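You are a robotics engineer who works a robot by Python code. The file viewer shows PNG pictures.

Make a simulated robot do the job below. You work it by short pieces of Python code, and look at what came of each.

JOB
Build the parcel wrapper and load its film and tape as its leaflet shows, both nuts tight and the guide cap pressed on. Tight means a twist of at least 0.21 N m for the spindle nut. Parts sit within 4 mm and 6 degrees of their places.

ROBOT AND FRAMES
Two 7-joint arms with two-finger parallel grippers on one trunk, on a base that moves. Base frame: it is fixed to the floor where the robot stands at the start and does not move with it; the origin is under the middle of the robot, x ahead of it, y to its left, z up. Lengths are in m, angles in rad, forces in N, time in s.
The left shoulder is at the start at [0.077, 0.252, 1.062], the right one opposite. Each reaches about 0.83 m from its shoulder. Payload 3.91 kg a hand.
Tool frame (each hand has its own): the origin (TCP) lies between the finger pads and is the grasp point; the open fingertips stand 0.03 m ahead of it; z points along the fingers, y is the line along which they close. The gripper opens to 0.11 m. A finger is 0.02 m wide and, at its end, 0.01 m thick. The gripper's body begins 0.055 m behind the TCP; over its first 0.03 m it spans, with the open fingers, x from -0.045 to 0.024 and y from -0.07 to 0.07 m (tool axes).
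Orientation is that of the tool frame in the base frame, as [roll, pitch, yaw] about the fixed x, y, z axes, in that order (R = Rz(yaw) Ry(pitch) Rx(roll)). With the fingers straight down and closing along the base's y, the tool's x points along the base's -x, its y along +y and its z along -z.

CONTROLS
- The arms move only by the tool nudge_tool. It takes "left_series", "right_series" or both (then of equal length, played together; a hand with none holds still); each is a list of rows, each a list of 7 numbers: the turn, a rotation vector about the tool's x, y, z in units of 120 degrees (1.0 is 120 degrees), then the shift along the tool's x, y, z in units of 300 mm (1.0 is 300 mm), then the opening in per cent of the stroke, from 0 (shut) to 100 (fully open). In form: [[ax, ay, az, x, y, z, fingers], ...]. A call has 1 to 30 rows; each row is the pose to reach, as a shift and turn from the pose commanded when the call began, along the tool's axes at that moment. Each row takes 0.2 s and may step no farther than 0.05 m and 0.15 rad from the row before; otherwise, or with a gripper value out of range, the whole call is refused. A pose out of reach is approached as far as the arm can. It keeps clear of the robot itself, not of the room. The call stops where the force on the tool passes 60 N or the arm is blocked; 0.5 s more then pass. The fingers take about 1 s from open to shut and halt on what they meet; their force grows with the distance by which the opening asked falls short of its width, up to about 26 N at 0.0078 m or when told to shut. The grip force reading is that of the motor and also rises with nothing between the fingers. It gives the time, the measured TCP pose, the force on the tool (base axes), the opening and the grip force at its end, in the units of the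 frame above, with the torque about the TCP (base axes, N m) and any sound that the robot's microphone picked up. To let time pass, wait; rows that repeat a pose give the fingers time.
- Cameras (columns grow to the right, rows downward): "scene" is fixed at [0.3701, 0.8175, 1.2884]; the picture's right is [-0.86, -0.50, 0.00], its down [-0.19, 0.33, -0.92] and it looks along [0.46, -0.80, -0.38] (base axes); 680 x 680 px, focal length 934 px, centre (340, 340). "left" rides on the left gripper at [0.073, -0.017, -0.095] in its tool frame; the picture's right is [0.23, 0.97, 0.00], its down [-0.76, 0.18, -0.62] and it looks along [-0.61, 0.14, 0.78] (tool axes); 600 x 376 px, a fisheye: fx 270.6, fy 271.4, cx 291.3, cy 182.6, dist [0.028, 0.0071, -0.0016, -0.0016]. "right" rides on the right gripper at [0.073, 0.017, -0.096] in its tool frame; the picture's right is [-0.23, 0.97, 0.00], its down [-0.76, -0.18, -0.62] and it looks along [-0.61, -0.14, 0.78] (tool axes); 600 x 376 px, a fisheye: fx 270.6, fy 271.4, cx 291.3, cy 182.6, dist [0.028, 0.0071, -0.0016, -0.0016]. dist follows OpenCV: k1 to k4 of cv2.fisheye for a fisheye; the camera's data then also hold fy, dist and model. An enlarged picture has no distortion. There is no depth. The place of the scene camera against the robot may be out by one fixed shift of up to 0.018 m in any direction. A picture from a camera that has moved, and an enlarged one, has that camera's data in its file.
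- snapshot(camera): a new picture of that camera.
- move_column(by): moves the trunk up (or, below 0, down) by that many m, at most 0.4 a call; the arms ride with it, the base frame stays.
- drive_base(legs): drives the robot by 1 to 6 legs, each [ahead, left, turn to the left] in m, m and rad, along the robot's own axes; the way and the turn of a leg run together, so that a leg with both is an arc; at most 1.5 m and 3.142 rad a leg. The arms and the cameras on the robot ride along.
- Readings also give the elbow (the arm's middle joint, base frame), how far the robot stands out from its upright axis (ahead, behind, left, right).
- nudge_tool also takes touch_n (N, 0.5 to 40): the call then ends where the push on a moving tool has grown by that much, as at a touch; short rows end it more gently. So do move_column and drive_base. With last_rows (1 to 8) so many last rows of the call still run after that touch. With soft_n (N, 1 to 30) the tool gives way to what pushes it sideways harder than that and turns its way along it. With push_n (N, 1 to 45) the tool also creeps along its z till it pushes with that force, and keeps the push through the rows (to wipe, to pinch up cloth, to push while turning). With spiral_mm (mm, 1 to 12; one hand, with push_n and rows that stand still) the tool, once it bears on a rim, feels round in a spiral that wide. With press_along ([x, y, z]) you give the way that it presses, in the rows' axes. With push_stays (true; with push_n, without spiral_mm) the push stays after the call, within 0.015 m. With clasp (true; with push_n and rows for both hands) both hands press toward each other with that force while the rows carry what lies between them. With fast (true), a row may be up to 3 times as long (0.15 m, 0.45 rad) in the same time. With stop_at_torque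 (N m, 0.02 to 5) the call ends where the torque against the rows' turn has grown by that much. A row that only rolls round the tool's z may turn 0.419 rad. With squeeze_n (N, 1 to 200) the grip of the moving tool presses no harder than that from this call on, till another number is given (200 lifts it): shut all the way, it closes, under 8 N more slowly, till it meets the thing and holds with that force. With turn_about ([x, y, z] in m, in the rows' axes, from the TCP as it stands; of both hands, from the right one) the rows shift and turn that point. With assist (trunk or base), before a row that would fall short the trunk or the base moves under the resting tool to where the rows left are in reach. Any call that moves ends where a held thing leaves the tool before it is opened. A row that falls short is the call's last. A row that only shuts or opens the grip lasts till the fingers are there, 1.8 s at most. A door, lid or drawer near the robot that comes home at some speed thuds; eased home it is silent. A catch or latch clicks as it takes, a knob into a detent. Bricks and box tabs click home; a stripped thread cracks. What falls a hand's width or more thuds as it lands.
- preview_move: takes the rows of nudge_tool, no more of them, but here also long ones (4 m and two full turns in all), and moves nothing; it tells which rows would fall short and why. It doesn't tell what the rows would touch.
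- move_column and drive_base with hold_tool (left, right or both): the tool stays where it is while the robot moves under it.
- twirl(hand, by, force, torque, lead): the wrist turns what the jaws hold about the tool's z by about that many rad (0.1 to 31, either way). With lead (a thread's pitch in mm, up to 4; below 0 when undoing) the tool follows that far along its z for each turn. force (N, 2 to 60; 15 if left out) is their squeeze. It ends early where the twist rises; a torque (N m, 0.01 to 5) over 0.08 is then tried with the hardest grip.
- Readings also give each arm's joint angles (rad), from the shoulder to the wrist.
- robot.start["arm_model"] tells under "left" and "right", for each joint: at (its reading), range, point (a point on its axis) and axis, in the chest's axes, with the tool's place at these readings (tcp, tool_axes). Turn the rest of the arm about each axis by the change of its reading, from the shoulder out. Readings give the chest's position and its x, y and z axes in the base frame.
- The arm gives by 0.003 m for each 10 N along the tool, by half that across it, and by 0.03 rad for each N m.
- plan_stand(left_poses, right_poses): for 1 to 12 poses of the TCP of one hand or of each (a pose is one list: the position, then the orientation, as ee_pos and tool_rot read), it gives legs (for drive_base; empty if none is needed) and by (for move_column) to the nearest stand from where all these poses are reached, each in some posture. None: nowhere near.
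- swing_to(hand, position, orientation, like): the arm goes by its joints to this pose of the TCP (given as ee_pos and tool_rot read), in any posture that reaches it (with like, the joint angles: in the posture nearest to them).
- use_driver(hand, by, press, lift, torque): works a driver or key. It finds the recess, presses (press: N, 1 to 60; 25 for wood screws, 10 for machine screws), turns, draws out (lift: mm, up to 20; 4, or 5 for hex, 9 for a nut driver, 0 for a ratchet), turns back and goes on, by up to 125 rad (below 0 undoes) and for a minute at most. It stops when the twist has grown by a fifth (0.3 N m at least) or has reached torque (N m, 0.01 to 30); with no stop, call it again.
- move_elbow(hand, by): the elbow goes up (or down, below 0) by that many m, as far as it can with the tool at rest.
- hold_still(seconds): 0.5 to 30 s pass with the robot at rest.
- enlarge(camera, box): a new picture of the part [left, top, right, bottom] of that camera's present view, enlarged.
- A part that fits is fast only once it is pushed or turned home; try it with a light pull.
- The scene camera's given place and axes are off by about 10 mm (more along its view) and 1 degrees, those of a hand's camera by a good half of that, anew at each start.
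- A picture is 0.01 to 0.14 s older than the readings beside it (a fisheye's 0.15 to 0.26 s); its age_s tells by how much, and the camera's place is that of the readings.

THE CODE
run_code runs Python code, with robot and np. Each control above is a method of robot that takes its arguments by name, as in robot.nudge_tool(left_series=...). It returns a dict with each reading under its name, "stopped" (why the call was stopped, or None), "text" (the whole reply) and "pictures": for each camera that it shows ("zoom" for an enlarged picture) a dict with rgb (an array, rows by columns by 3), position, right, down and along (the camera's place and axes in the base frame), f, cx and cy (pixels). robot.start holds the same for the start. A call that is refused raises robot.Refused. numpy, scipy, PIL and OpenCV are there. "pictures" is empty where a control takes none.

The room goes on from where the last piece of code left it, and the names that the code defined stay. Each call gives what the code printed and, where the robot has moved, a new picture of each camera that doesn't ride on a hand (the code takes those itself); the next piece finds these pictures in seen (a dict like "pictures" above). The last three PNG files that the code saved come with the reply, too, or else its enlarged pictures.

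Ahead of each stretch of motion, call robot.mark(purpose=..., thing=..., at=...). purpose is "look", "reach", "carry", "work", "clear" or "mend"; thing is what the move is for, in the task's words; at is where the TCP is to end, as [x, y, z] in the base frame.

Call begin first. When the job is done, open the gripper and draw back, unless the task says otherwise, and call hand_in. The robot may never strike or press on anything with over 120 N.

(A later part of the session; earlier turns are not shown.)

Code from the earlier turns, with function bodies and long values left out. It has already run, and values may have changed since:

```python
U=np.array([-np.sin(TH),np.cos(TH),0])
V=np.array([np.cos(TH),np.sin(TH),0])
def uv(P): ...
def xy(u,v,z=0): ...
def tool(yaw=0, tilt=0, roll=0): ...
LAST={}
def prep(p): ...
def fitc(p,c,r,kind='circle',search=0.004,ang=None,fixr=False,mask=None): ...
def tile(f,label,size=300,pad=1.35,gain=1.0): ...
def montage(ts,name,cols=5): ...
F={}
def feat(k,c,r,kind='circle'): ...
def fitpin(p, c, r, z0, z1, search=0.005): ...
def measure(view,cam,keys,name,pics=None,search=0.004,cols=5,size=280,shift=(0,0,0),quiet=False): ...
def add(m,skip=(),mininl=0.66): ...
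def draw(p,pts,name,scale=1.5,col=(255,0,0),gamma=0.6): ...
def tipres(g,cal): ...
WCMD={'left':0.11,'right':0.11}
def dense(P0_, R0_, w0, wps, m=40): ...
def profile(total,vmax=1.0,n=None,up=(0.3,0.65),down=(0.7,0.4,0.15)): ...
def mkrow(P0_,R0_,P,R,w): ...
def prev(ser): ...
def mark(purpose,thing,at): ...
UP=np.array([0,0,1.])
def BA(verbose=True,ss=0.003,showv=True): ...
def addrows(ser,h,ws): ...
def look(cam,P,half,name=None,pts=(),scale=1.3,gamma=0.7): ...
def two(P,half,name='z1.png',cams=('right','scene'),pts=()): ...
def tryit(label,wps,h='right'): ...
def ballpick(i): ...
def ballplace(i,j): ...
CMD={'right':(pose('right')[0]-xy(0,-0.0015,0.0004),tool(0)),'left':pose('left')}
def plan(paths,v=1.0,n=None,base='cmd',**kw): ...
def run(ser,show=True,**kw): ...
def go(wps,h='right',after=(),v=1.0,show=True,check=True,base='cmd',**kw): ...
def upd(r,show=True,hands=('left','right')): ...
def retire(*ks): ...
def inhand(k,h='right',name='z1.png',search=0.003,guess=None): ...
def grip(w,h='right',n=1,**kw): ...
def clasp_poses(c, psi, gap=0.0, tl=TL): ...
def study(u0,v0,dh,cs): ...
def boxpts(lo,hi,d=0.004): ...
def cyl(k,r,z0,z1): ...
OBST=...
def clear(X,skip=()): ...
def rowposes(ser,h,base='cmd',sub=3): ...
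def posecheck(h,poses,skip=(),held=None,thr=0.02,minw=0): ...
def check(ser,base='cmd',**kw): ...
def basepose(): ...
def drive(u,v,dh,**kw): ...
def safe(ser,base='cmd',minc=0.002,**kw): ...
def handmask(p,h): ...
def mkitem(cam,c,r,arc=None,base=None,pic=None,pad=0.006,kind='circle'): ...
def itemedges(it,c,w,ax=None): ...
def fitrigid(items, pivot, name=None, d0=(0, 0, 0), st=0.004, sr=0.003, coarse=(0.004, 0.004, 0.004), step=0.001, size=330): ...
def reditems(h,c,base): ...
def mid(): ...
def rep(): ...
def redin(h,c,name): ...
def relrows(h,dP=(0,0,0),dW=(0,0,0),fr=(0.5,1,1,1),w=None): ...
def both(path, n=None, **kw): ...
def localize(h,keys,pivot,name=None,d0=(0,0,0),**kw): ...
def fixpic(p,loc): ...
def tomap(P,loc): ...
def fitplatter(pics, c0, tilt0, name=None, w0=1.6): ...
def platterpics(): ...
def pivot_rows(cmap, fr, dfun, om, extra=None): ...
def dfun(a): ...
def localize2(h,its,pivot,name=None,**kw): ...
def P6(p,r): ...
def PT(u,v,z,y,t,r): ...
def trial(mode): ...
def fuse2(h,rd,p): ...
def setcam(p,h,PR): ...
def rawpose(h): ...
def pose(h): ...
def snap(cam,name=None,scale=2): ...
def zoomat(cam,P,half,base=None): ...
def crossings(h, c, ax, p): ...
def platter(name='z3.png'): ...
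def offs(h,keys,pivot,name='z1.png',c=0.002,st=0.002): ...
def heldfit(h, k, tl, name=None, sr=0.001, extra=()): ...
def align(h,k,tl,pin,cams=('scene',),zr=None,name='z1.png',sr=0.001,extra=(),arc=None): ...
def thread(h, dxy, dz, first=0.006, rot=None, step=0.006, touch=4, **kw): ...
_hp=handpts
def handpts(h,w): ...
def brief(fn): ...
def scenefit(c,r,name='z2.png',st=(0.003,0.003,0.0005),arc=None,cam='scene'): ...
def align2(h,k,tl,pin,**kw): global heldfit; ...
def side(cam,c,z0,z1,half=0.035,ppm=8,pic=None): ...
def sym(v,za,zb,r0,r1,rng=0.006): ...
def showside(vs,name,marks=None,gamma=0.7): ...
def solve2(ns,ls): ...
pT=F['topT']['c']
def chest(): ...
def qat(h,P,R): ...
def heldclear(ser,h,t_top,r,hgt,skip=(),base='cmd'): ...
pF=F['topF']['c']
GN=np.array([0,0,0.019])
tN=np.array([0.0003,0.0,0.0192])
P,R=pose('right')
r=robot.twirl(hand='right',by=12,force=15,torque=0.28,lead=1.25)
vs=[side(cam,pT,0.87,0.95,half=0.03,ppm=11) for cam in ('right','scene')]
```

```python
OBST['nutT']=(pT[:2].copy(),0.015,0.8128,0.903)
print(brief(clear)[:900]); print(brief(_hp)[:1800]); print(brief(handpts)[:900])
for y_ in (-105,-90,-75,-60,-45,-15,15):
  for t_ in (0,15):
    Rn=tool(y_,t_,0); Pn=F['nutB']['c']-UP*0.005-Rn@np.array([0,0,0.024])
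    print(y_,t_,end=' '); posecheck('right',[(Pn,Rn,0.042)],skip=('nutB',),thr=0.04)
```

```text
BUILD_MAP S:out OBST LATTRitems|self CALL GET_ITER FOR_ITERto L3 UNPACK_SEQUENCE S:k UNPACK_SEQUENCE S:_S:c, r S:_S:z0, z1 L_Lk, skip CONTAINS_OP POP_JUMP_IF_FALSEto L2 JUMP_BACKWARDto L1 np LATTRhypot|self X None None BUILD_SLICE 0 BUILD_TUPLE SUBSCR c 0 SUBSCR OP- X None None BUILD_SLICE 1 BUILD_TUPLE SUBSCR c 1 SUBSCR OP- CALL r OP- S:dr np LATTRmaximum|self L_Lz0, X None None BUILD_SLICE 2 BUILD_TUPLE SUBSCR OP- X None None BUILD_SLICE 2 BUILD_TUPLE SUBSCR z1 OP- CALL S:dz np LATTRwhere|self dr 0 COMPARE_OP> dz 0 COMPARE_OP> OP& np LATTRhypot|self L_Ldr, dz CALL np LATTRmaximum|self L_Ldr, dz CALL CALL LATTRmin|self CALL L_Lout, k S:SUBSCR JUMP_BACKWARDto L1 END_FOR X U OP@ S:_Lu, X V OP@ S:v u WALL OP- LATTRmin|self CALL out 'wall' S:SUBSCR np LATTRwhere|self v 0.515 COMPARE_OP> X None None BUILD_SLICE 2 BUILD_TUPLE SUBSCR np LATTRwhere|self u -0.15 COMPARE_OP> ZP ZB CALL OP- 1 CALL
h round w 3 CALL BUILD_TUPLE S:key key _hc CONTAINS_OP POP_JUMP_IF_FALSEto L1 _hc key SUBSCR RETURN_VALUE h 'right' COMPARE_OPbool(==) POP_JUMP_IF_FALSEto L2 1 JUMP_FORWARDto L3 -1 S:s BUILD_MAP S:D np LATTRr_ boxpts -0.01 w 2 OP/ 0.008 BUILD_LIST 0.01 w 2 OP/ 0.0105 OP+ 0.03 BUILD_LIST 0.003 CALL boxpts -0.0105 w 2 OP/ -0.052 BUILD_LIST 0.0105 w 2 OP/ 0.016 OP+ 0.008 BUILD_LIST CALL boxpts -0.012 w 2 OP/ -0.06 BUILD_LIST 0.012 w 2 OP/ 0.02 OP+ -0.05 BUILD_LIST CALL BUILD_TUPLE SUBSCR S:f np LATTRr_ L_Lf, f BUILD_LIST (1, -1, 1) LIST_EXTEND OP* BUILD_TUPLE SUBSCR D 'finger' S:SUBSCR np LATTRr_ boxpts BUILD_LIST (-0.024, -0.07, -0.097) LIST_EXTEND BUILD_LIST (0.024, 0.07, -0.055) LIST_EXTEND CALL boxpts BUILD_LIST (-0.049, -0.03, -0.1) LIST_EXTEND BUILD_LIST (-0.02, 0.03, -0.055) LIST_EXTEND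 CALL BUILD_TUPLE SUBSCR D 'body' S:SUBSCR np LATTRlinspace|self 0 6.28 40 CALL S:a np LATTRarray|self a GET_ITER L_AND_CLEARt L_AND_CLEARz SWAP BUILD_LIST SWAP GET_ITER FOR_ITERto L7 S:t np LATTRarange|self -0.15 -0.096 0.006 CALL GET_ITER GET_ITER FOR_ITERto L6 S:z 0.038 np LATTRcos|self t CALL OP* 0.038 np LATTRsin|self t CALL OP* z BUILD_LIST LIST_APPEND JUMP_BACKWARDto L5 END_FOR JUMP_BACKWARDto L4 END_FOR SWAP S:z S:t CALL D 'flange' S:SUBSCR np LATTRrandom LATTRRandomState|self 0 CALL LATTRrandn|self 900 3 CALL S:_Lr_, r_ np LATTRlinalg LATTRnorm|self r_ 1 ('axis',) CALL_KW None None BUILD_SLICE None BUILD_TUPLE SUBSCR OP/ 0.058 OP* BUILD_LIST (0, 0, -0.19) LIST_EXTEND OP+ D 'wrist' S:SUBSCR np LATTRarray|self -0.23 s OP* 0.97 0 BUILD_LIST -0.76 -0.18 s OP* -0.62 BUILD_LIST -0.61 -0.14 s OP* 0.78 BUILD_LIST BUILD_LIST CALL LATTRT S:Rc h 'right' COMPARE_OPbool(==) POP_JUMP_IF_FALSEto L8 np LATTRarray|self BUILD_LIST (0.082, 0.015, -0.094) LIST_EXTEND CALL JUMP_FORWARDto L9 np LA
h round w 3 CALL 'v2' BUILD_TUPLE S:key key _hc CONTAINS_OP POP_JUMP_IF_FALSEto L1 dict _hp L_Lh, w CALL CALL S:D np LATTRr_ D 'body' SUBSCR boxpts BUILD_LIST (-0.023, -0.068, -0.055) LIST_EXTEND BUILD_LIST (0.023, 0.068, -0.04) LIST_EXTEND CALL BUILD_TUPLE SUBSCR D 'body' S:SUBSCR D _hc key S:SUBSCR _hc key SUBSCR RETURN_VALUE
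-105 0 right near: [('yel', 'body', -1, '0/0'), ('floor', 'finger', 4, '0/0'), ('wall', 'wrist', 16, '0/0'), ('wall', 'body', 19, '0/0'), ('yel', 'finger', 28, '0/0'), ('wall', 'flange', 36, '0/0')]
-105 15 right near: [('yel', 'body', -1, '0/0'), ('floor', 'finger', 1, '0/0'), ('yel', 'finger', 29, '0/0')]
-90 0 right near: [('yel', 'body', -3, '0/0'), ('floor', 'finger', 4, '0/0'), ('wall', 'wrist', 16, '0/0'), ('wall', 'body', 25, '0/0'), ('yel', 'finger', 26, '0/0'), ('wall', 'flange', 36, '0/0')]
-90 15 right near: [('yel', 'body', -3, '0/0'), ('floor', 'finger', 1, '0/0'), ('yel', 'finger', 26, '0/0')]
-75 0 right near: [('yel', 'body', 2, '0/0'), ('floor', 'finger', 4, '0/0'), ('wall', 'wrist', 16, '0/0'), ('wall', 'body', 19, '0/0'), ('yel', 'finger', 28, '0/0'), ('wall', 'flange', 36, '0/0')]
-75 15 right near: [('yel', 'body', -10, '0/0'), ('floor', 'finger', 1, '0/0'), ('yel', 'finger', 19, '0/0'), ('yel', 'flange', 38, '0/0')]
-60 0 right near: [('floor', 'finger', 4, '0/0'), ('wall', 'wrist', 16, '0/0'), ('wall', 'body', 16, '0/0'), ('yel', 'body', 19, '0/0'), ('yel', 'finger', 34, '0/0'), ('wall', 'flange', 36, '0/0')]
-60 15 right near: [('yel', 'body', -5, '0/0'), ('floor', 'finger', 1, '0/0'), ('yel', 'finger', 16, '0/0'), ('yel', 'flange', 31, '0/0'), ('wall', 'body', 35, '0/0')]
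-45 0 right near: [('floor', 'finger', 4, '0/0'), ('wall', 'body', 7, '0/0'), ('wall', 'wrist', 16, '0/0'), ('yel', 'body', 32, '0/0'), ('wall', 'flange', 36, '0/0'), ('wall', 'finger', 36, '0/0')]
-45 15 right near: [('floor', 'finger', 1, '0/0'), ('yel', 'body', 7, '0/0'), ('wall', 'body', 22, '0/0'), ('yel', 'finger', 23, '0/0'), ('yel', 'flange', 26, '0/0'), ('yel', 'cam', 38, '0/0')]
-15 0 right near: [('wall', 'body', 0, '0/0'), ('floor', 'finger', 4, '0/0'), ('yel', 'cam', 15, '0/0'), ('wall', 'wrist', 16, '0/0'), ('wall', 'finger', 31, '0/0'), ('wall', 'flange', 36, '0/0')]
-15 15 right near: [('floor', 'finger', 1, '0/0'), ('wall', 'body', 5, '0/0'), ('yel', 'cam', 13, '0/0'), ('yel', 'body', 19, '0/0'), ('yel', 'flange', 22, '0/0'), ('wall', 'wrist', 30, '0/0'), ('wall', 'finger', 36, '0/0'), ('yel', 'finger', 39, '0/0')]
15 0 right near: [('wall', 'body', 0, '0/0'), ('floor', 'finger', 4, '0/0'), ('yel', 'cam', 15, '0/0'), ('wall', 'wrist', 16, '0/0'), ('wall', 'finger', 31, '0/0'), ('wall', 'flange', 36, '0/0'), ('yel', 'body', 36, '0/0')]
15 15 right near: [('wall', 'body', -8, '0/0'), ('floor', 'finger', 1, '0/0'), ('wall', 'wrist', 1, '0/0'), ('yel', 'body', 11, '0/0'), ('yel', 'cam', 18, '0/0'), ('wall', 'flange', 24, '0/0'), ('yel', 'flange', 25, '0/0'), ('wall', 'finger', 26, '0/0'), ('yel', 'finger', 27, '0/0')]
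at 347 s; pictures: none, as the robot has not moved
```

```python
Rn=tool(-60,0,0); Pn=F['nutB']['c']-Rn@GN
Pc,Rcm=CMD['right']
wr=[(Pc+UP*0.035,None,None,0.02),(xy(-0.33,0.73,0.97),tool(-35,0,0),None,0.12),(Pn+UP*0.085+U*0.035+V*0.012,Rn,None,0.04),(Pn+UP*0.026+U*0.002,Rn,0.044,0)]
ser=addrows(plan({'right':wr},v=0.85),'right',[None,None]); print(len(ser['right_series']))
safe(ser,skip=('nutT','whiteH','whiteD'),thr=0.03)
mark('reach','nut',Pn)
run(ser)
vs=[side(cam,F['nutB']['c'],0.795,0.855,half=0.035,ppm=9) for cam in ('right','scene')]; showside(vs,'z2.png')
vs2=[side('scene',pT,0.86,0.92,half=0.035,ppm=9)]; showside(vs2,'z3.png')
two(xy(-0.68,0.76,0.95),0.17,'z1.png')
```

```text
21
right near: [('nutB', 'finger', 17, '57/63'), ('pinT', 'finger', 17, '0/63'), ('yel', 'body', 17, '54/63'), ('wall', 'wrist', 18, '57/63'), ('wall', 'body', 18, '57/63'), ('tape', 'finger', 22, '0/63'), ('blueH', 'finger', 24, '0/63'), ('floor', 'finger', 30, '57/63')]
t 350.9 stopped: None
  right uvz [-0.6472  0.7622  0.8652] ytr [-59.96   0.09   0.07] F [ 0.1  0.5 -0.7] M [-0.01, 0.01, -0.02] w 0.0426 grip 0.0 q [ 1.95  1.21 -1.33  0.96  1.48 -1.6   0.8 ] elb [-0.54  0.47  1.05]
  >> stops so far: 1, the hardest at 60 N
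   err mm [-1.  -0.4 -1.3]
at 351 s; pictures: scene, z2.png, z3.png, z1.png
```

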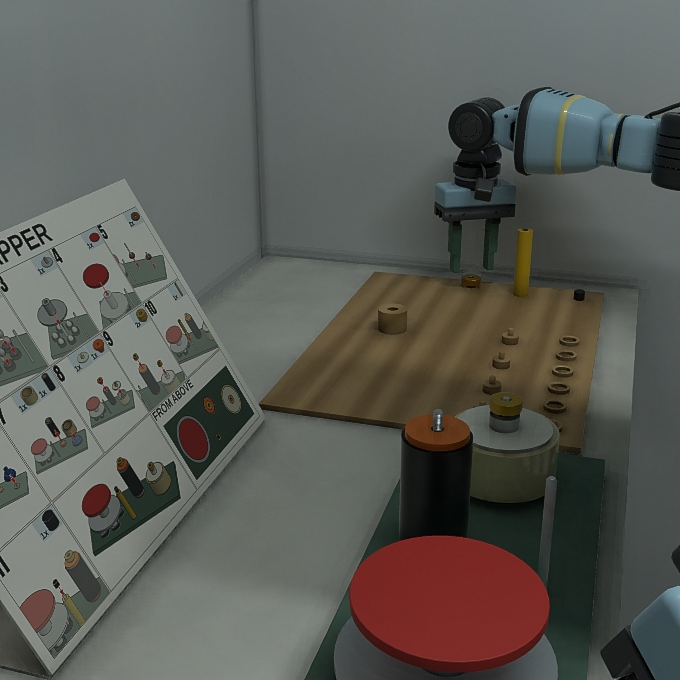

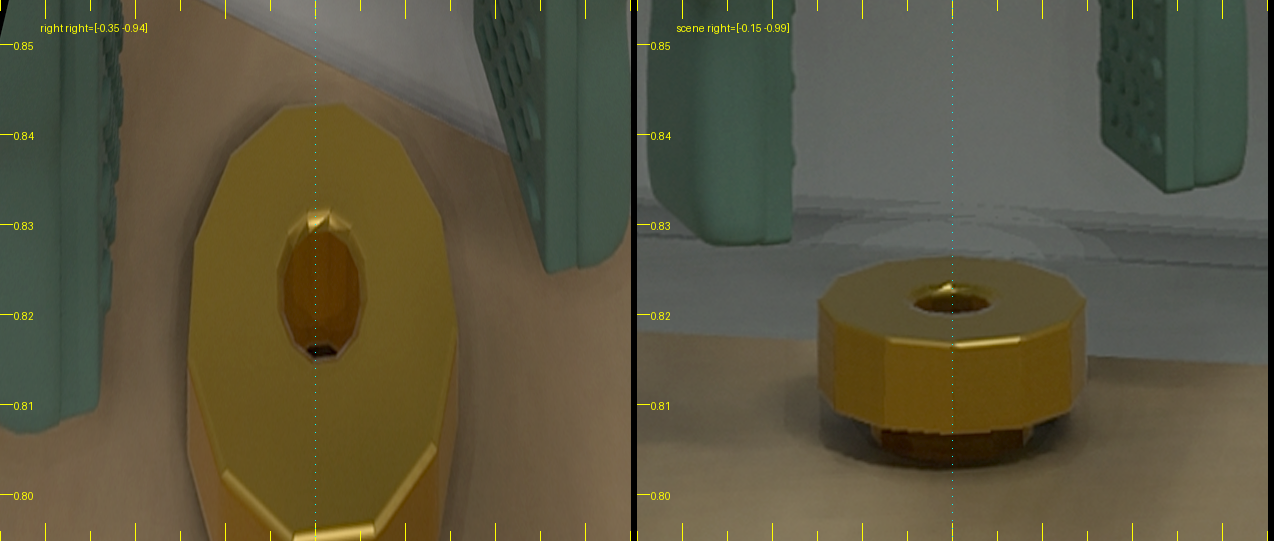

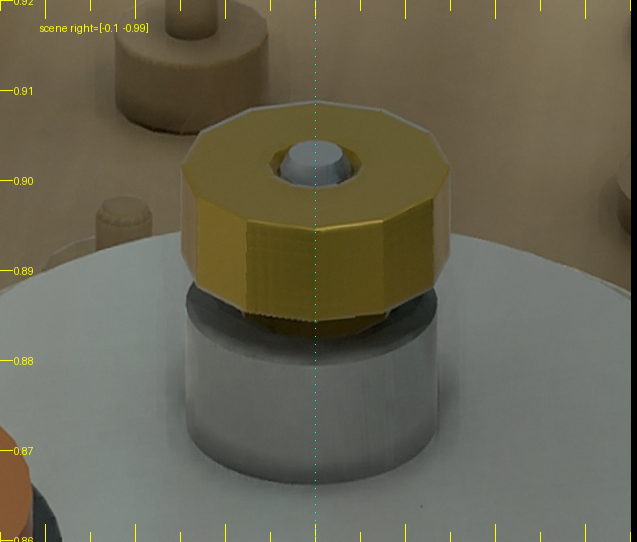

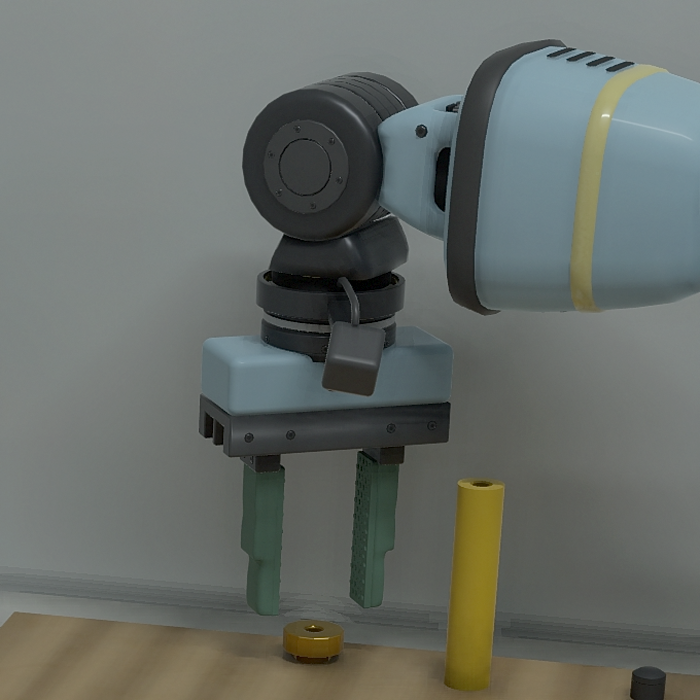

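```python
d=-0.0011*U-0.0004*V
Rn=tool(-62,0,0)
r=go([(Pn+d,Rn,0.0426,0)],v=0.5,base='meas',touch_n=4)
assert r['stopped'] is None
grip(0.0235)
P,R=pose('right')
tl0=R.T@(F['nutB']['c']+d-P); print(tl0*1000)
vs=[side(cam,P,0.795,0.855,half=0.035,ppm=9) for cam in ('right','scene')]; showside(vs,'z2.png')
for y_ in (20,60,100,170): print(y_,qat('right',np.r_[pF[:2],0.97],tool(y_,0,0))[0])
print(F['yel'])
```

```text
t 352.4 stopped: None
  right uvz [-0.6491  0.762   0.8397] ytr [-62.04   0.03   0.12] F [-0.8 -1.  -0.4] M [-0.01, 0.0, 0.0] w 0.0426 grip 0.1 q [ 1.9   1.19 -1.33  0.94  1.49 -1.54  0.82] elb [-0.54  0.48  1.04]
  >> stops so far: 1, the hardest at 60 N
   err mm [-0.9 -0.6 -2. ]
t 353.1 stopped: None
  right uvz [-0.6491  0.762   0.8397] ytr [-62.04   0.02   0.12] F [0.8 0.3 0.3] M [0.01, 0.03, -0.01] w 0.0284 grip 15.3 q [ 1.9   1.19 -1.33  0.94  1.49 -1.54  0.82] elb [-0.54  0.48  1.04]
  >> stops so far: 1, the hardest at 60 N
   err mm [-0.9 -0.6 -2.1]
[-0.2434  0.1497 18.224 ]
20 [ 2.1982  0.12   -1.3742  1.7132  1.6715 -1.7633  1.2627]
60 [ 2.1844  0.1171 -1.3594  1.7132  1.6599 -1.7782  0.5662]
100 [ 2.1793  0.116  -1.3539  1.7133  1.6555 -1.7837 -0.1313]
170 [ 2.9148  0.2644 -2.4715  1.9177  2.8123 -0.5136  2.952 ]
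{'c': array([ 0.8059, -0.4664,  0.9067]), 'r': 0.01085, 'kind': 'circle', 'sd': array([0.0005, 0.0007, 0.0009])}
at 353 s; pictures: scene, z2.png
```

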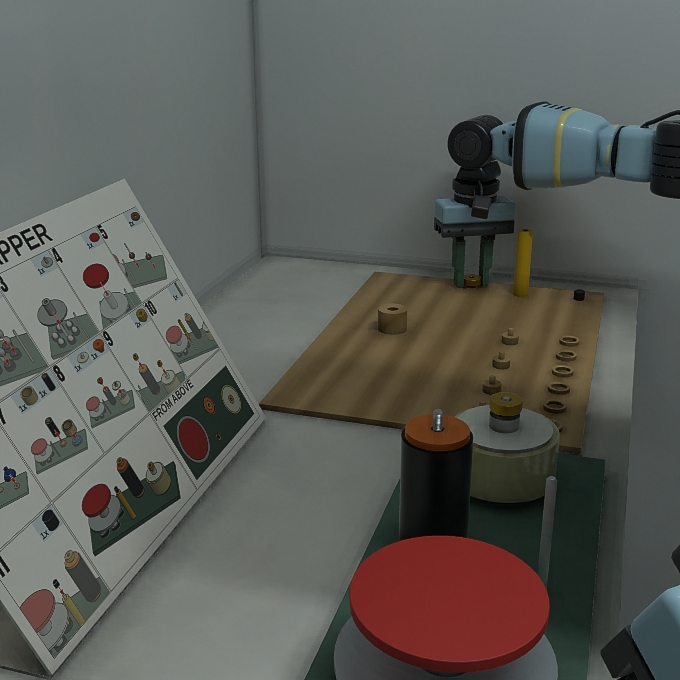

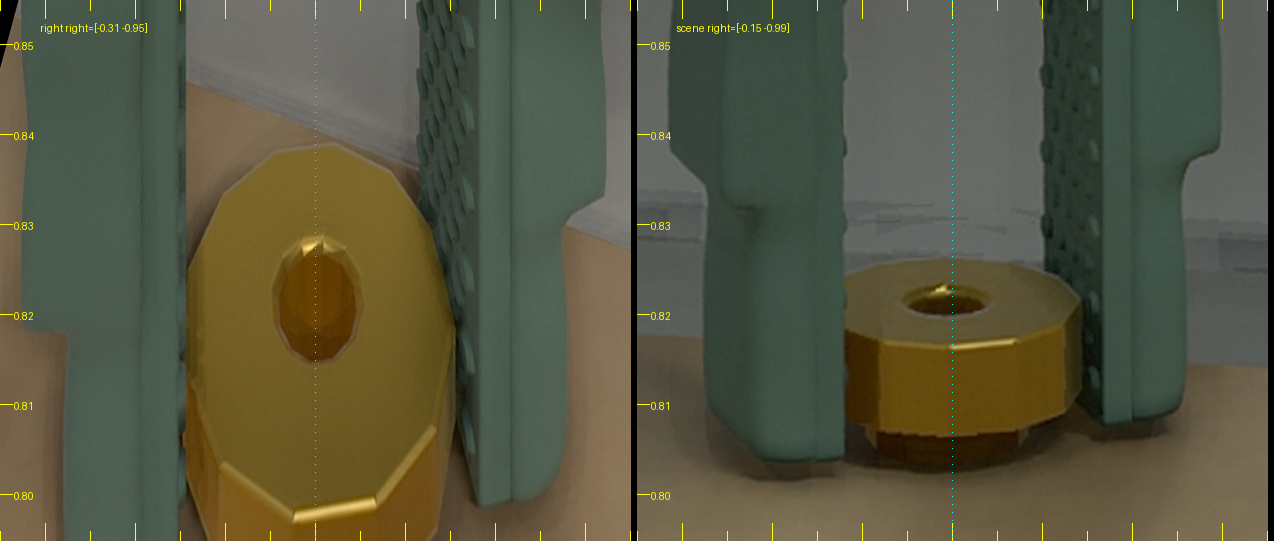

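```python
tN=np.array([-0.0003,0.0,0.0185])
Pc,Rcm=CMD['right']
Rp=tool(40,0,0)
Pp=np.r_[pF[:2],0.9449+0.009+0.015]-Rp@tN
wps=[(Pc+UP*0.06+U*0.004,None,None,0.03),(xy(-0.5,0.76,0.96),tool(-48,0,0),None,0.08),(xy(-0.2,0.71,0.99),tool(5,0,0),None,0.1),(Pp+UP*0.008-U*0.04,Rp,None,0.03),(Pp,Rp,None,0)]
ser=addrows(plan({'right':wps},v=1.0),'right',[None,None,None]); print(len(ser['right_series']))
safe(ser,skip=('nutB',),thr=0.03)
heldclear(ser,'right',tN,0.015,0.015,skip=('nutB',))
mark('carry','nut',Pp-UP*0.02)
run(ser)
del OBST['nutB']
P,R=pose('right'); print(uv(P+R@tN), LAST["right joints allow a turn about the tool's z of"])
vs=[side(cam,pF,0.912,0.992,half=0.03,ppm=11) for cam in ('right','scene')]; showside(vs,'z2.png')
```

```text
22
right near: [('floor', 'finger', 5, '0/66'), ('pinF', 'finger', 14, '55/66'), ('wall', 'wrist', 15, '0/66'), ('yel', 'body', 16, '4/66'), ('wall', 'body', 16, '0/66'), ('coneU', 'finger', 28, '57/66')]
held near: [('pinF', 9, (57, -19, 9)), ('coneU', 25, (57, -41, 25)), ('film', 31, (57, -44, 31))]
t 357.6 stopped: None
  right uvz [0.0494 0.6766 0.9865] ytr [39.81 -0.07 -0.09] F [-0.2 -0.6 -0.4] M [-0.02, 0.0, 0.02] w 0.0284 grip 15.3 q [ 2.28  0.13 -1.42  1.7   1.75 -1.72  0.9 ] elb [-0.25  0.65  1.12]
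  >> stops so far: 1, the hardest at 60 N
   err mm [-0.6 -0.1 -0.9]
[0.0496 0.6768 0.968 ] [2.443, -3.84]
at 358 s; pictures: scene, z2.png
```

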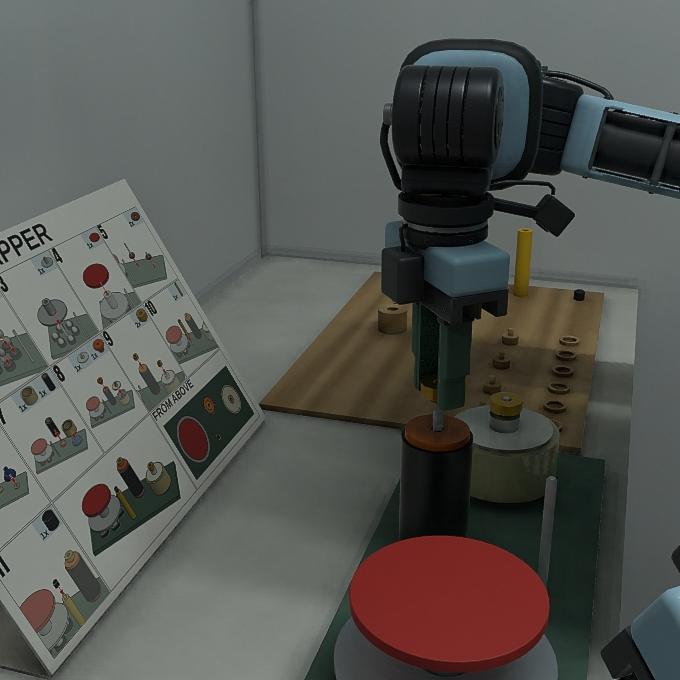

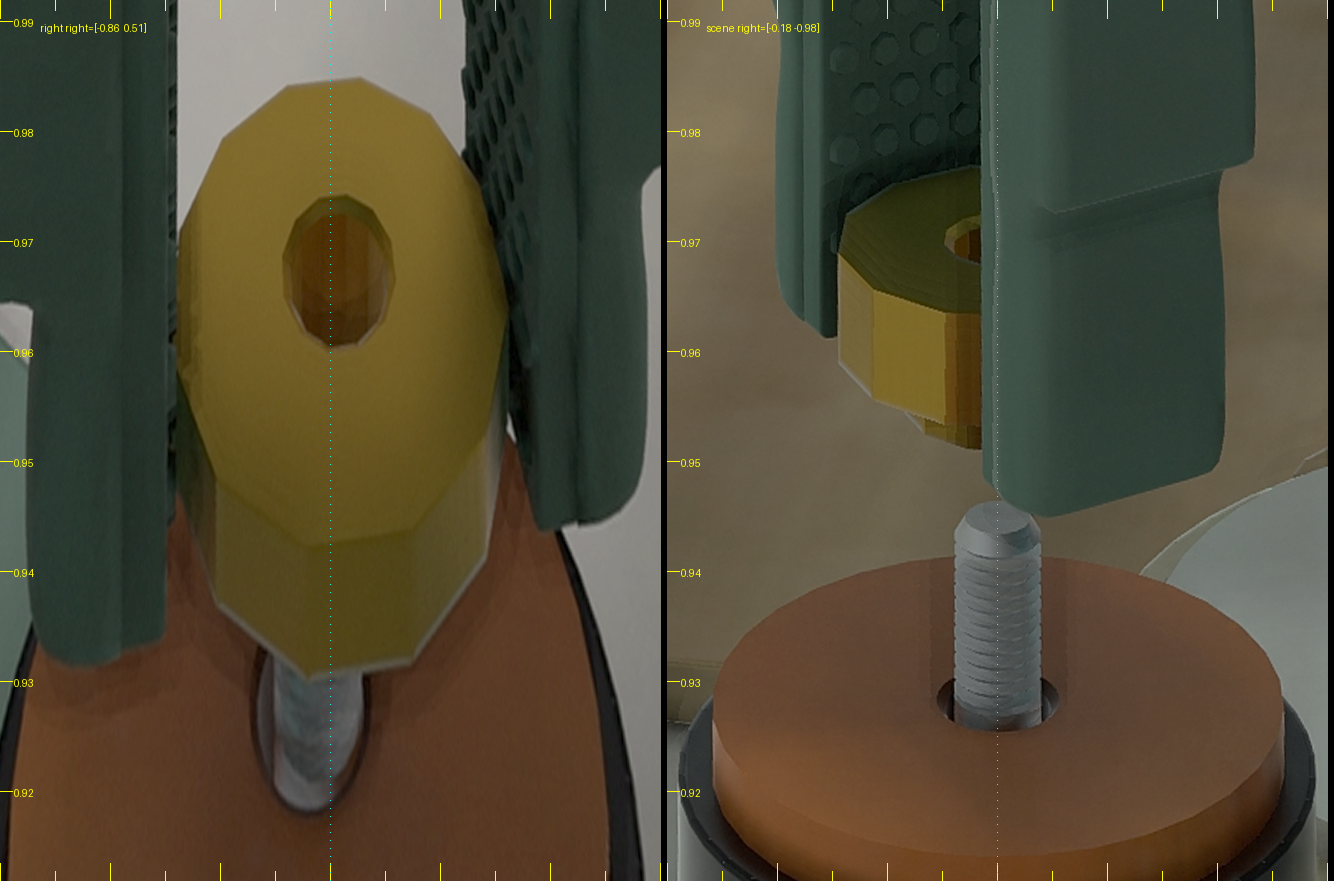

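```python
dd=solve2([v['n'] for v in vs],[0.00185,0.0002]); print(uv(dd)*1000)
r=thread('right',-dd,-0.025,first=0.005,step=0.002,touch=4)
P,R=pose('right'); print(uv(P+R@tN))
vs=[side(cam,pF,0.912,0.992,half=0.03,ppm=11) for cam in ('right','scene')]; showside(vs,'z2.png')
```

```text
[-2.0456  0.1738  0.    ]
t 360.9 stopped: stopped in row 14 (right hand): the force on the tool changed by as much as was asked; the commanded pose now lies on the row's line, as far along as the tool got
  right uvz [0.0526 0.6771 0.9661] ytr [39.74 -0.22  0.01] F [-2.9  1.6  0.9] M [-0.04, -0.07, 0.0] w 0.028 grip 15.2 q [ 2.25  0.12 -1.44  1.71  1.72 -1.7   0.91] elb [-0.25  0.66  1.11]
  >> stops so far: 1, the hardest at 60 N | stopped in row 14 (right hand): the force on the tool changed by as much as was asked; the commanded pose now lies on the row's line, as far along as the tool got
[0.0528 0.6772 0.9476]
at 361 s; pictures: scene, z2.png
```

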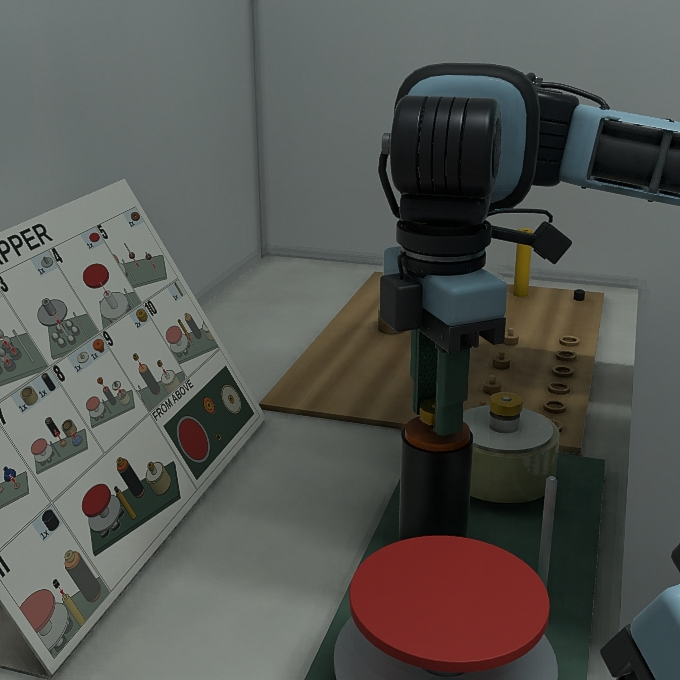

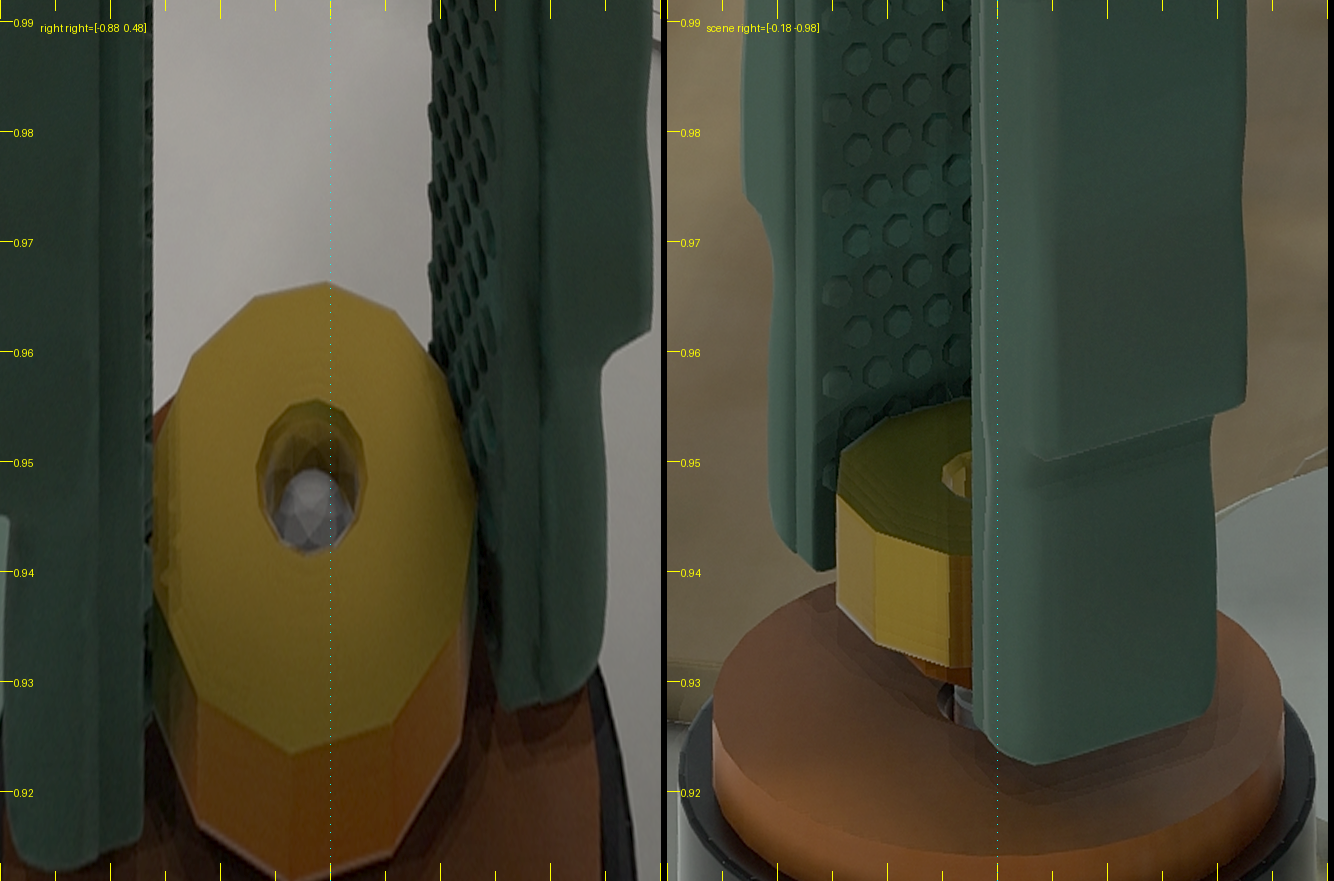

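```python
r=run({'right_series':relrows('right',dP=-0.001*U-0.0002*V,fr=(1,1,1))})
print(uv(np.array(r['right_mean force'])))
vs=[side(cam,pF,0.912,0.992,half=0.03,ppm=11) for cam in ('right','scene')]; showside(vs,'z2.png')
```

```text
t 361.6 stopped: None
  right uvz [0.0526 0.6775 0.9665] ytr [39.71  0.04 -0.02] F [-0.3  1.9 -0.4] M [-0.02, -0.12, -0.02] w 0.028 grip 14.4 q [ 2.25  0.13 -1.44  1.71  1.71 -1.7   0.91] elb [-0.25  0.66  1.11]
  >> stops so far: 1, the hardest at 60 N
   err mm [1.  0.6 0.5]
[0.5852 2.3752 0.43  ]
at 362 s; pictures: scene, z2.png
```

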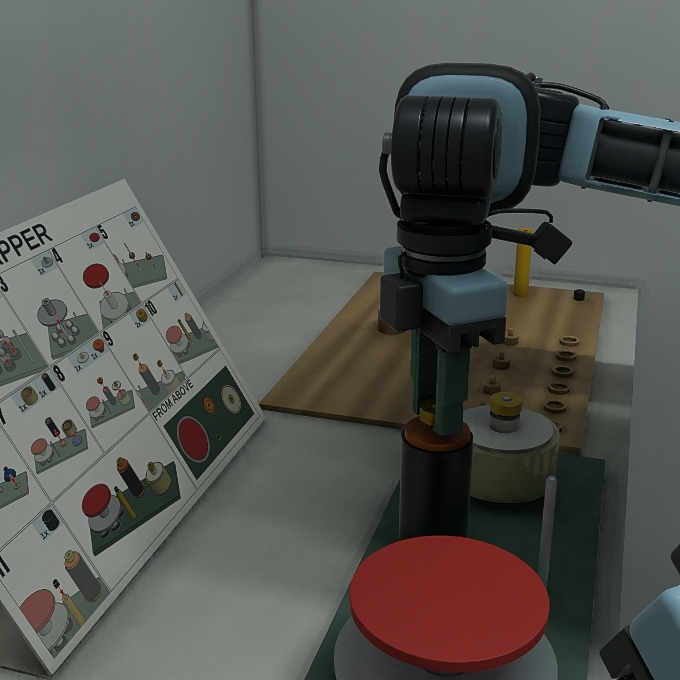

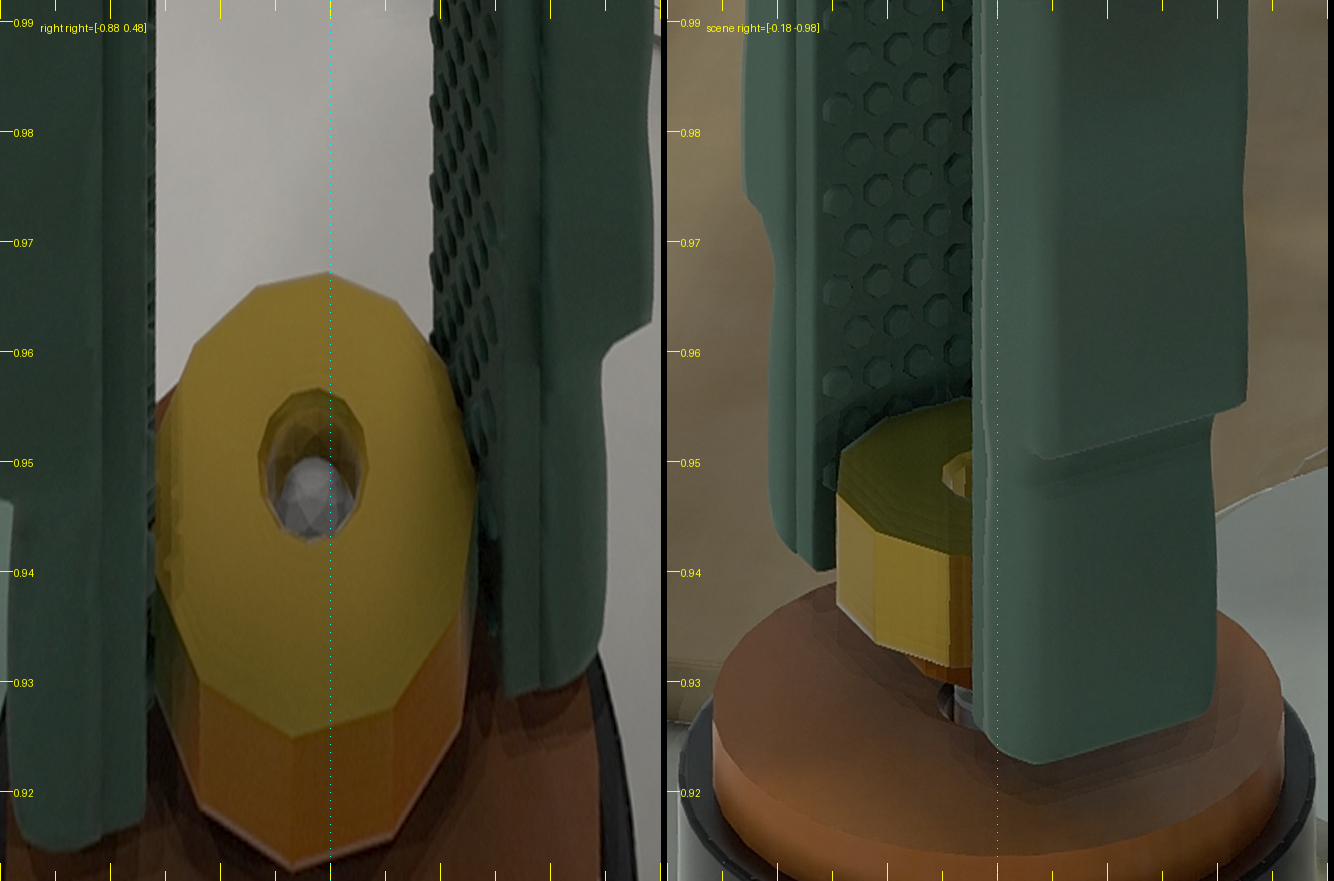

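```python
P,R=pose('right')
mark('work','nut',P-UP*0.005)
r=robot.twirl(hand='right',by=30,force=15,torque=0.28,lead=1.25)
upd(r); CMD['right']=pose('right'); WCMD['right']=r['right_width']
print(r['stopped'],r['fingers rolled'],r['strokes'])
vs=[side(cam,pF,0.905,0.985,half=0.03,ppm=11) for cam in ('right','scene')]; showside(vs,'z2.png')
```

```text
t 429.4 stopped: None
  left uvz [0.4196 0.5094 1.0199] ytr [-49.71  30.11   0.23] F [-0.4  0.7  0.1] M [-0.04, 0.0, 0.0] w 0.0736 grip 0.0 q [ 2.25  2.13 -1.18  2.41  2.18 -1.49 -0.49] elb [0.56 0.17 1.06]
  right uvz [0.0511 0.6761 0.9626] ytr [-60.28  -0.08   0.11] F [ 0.3  0.1 -0.2] M [0.0, 0.01, 0.01] w 0.0446 grip 0.1 q [ 1.96  0.05 -1.14  1.72  1.46 -2.01  2.66] elb [-0.23  0.66  1.02]
  >> stops so far: 1, the hardest at 60 N | fingers rolled: 20.595 | strokes: 8
None 20.595 8
at 429 s; pictures: scene, z2.png
```

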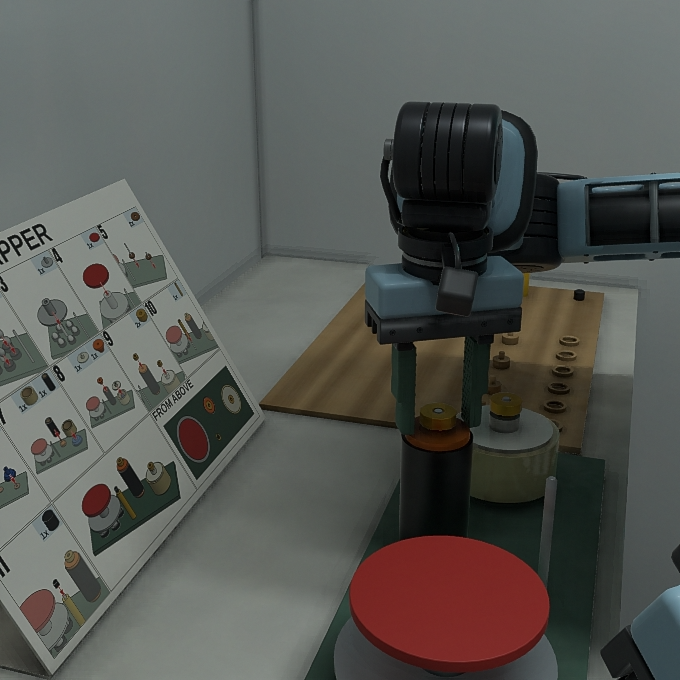

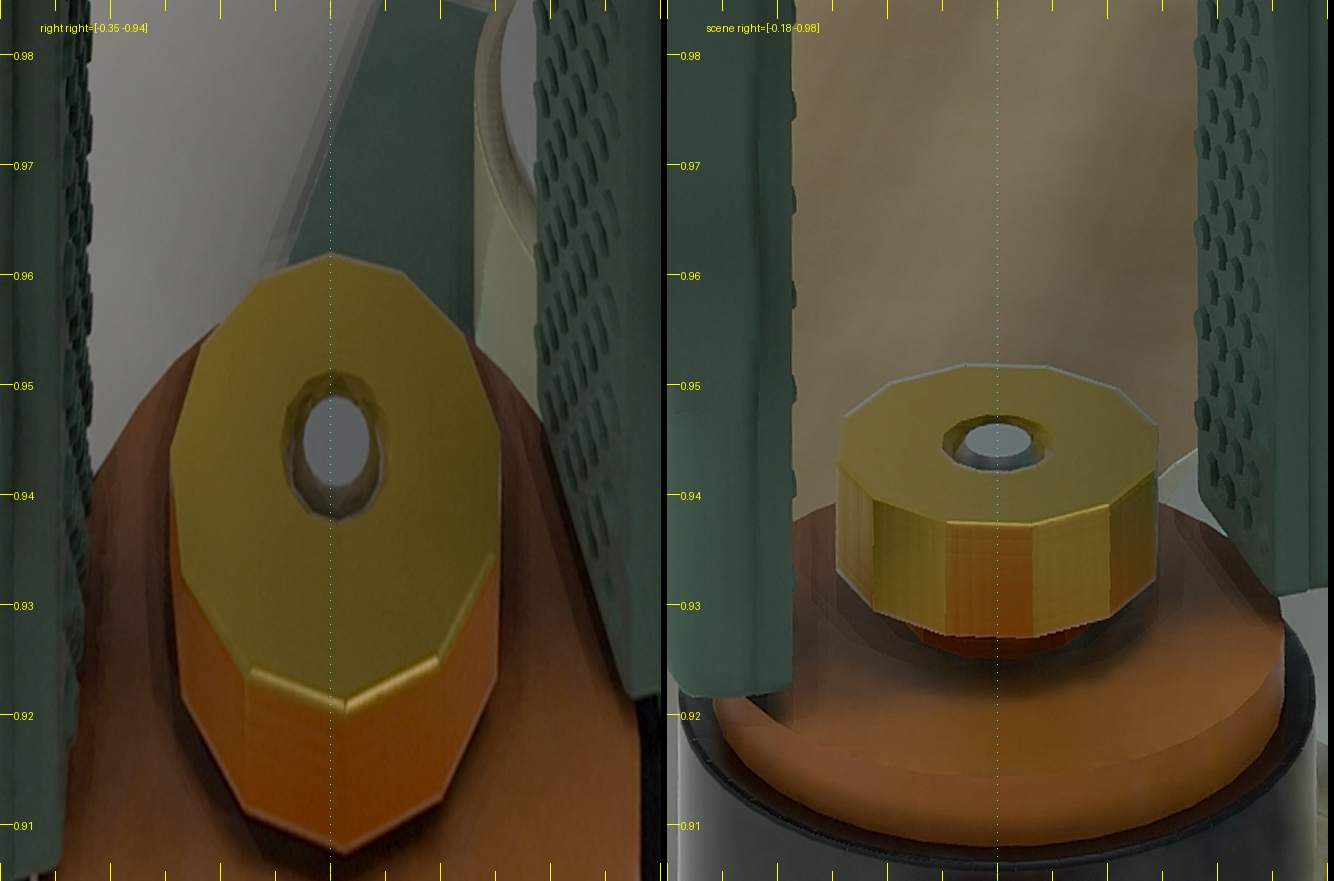

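```python
r=robot.twirl(hand='right',by=10,force=15,torque=0.28,lead=1.25)
upd(r); CMD['right']=pose('right'); WCMD['right']=r['right_width']
print(r['stopped'],r['fingers rolled'],r['strokes'])
vs=[side(cam,pF,0.905,0.985,half=0.03,ppm=11) for cam in ('right','scene')]; showside(vs,'z2.png')
pG=F['topG']['c']
vs=[side(cam,pG,0.80,0.94,half=0.025,ppm=6) for cam in ('right','scene','left')]; showside(vs,'z1.png')
```

```text
t 461.9 stopped: the twist at the wrist rose to the torque asked for
  left uvz [0.4196 0.5094 1.0199] ytr [-49.71  30.11   0.23] F [ 0.4 -1.3  1. ] M [0.0, 0.0, -0.03] w 0.0736 grip 0.1 q [ 2.25  2.13 -1.18  2.41  2.18 -1.49 -0.49] elb [0.56 0.17 1.06]
  right uvz [0.0516 0.6762 0.9607] ytr [52.72  0.29  0.06] F [0.3 0.1 0.1] M [0.0, 0.0, -0.02] w 0.0426 grip 0.0 q [ 1.96  0.05 -1.14  1.73  1.45 -2.    0.69] elb [-0.23  0.65  1.02]
  >> stops so far: 1, the hardest at 60 N | fingers rolled: 5.219 | strokes: 4 | stopped: the twist at the wrist rose to the torque asked for
the twist at the wrist rose to the torque asked for 5.219 4
at 462 s; pictures: scene, z2.png, z1.png
```

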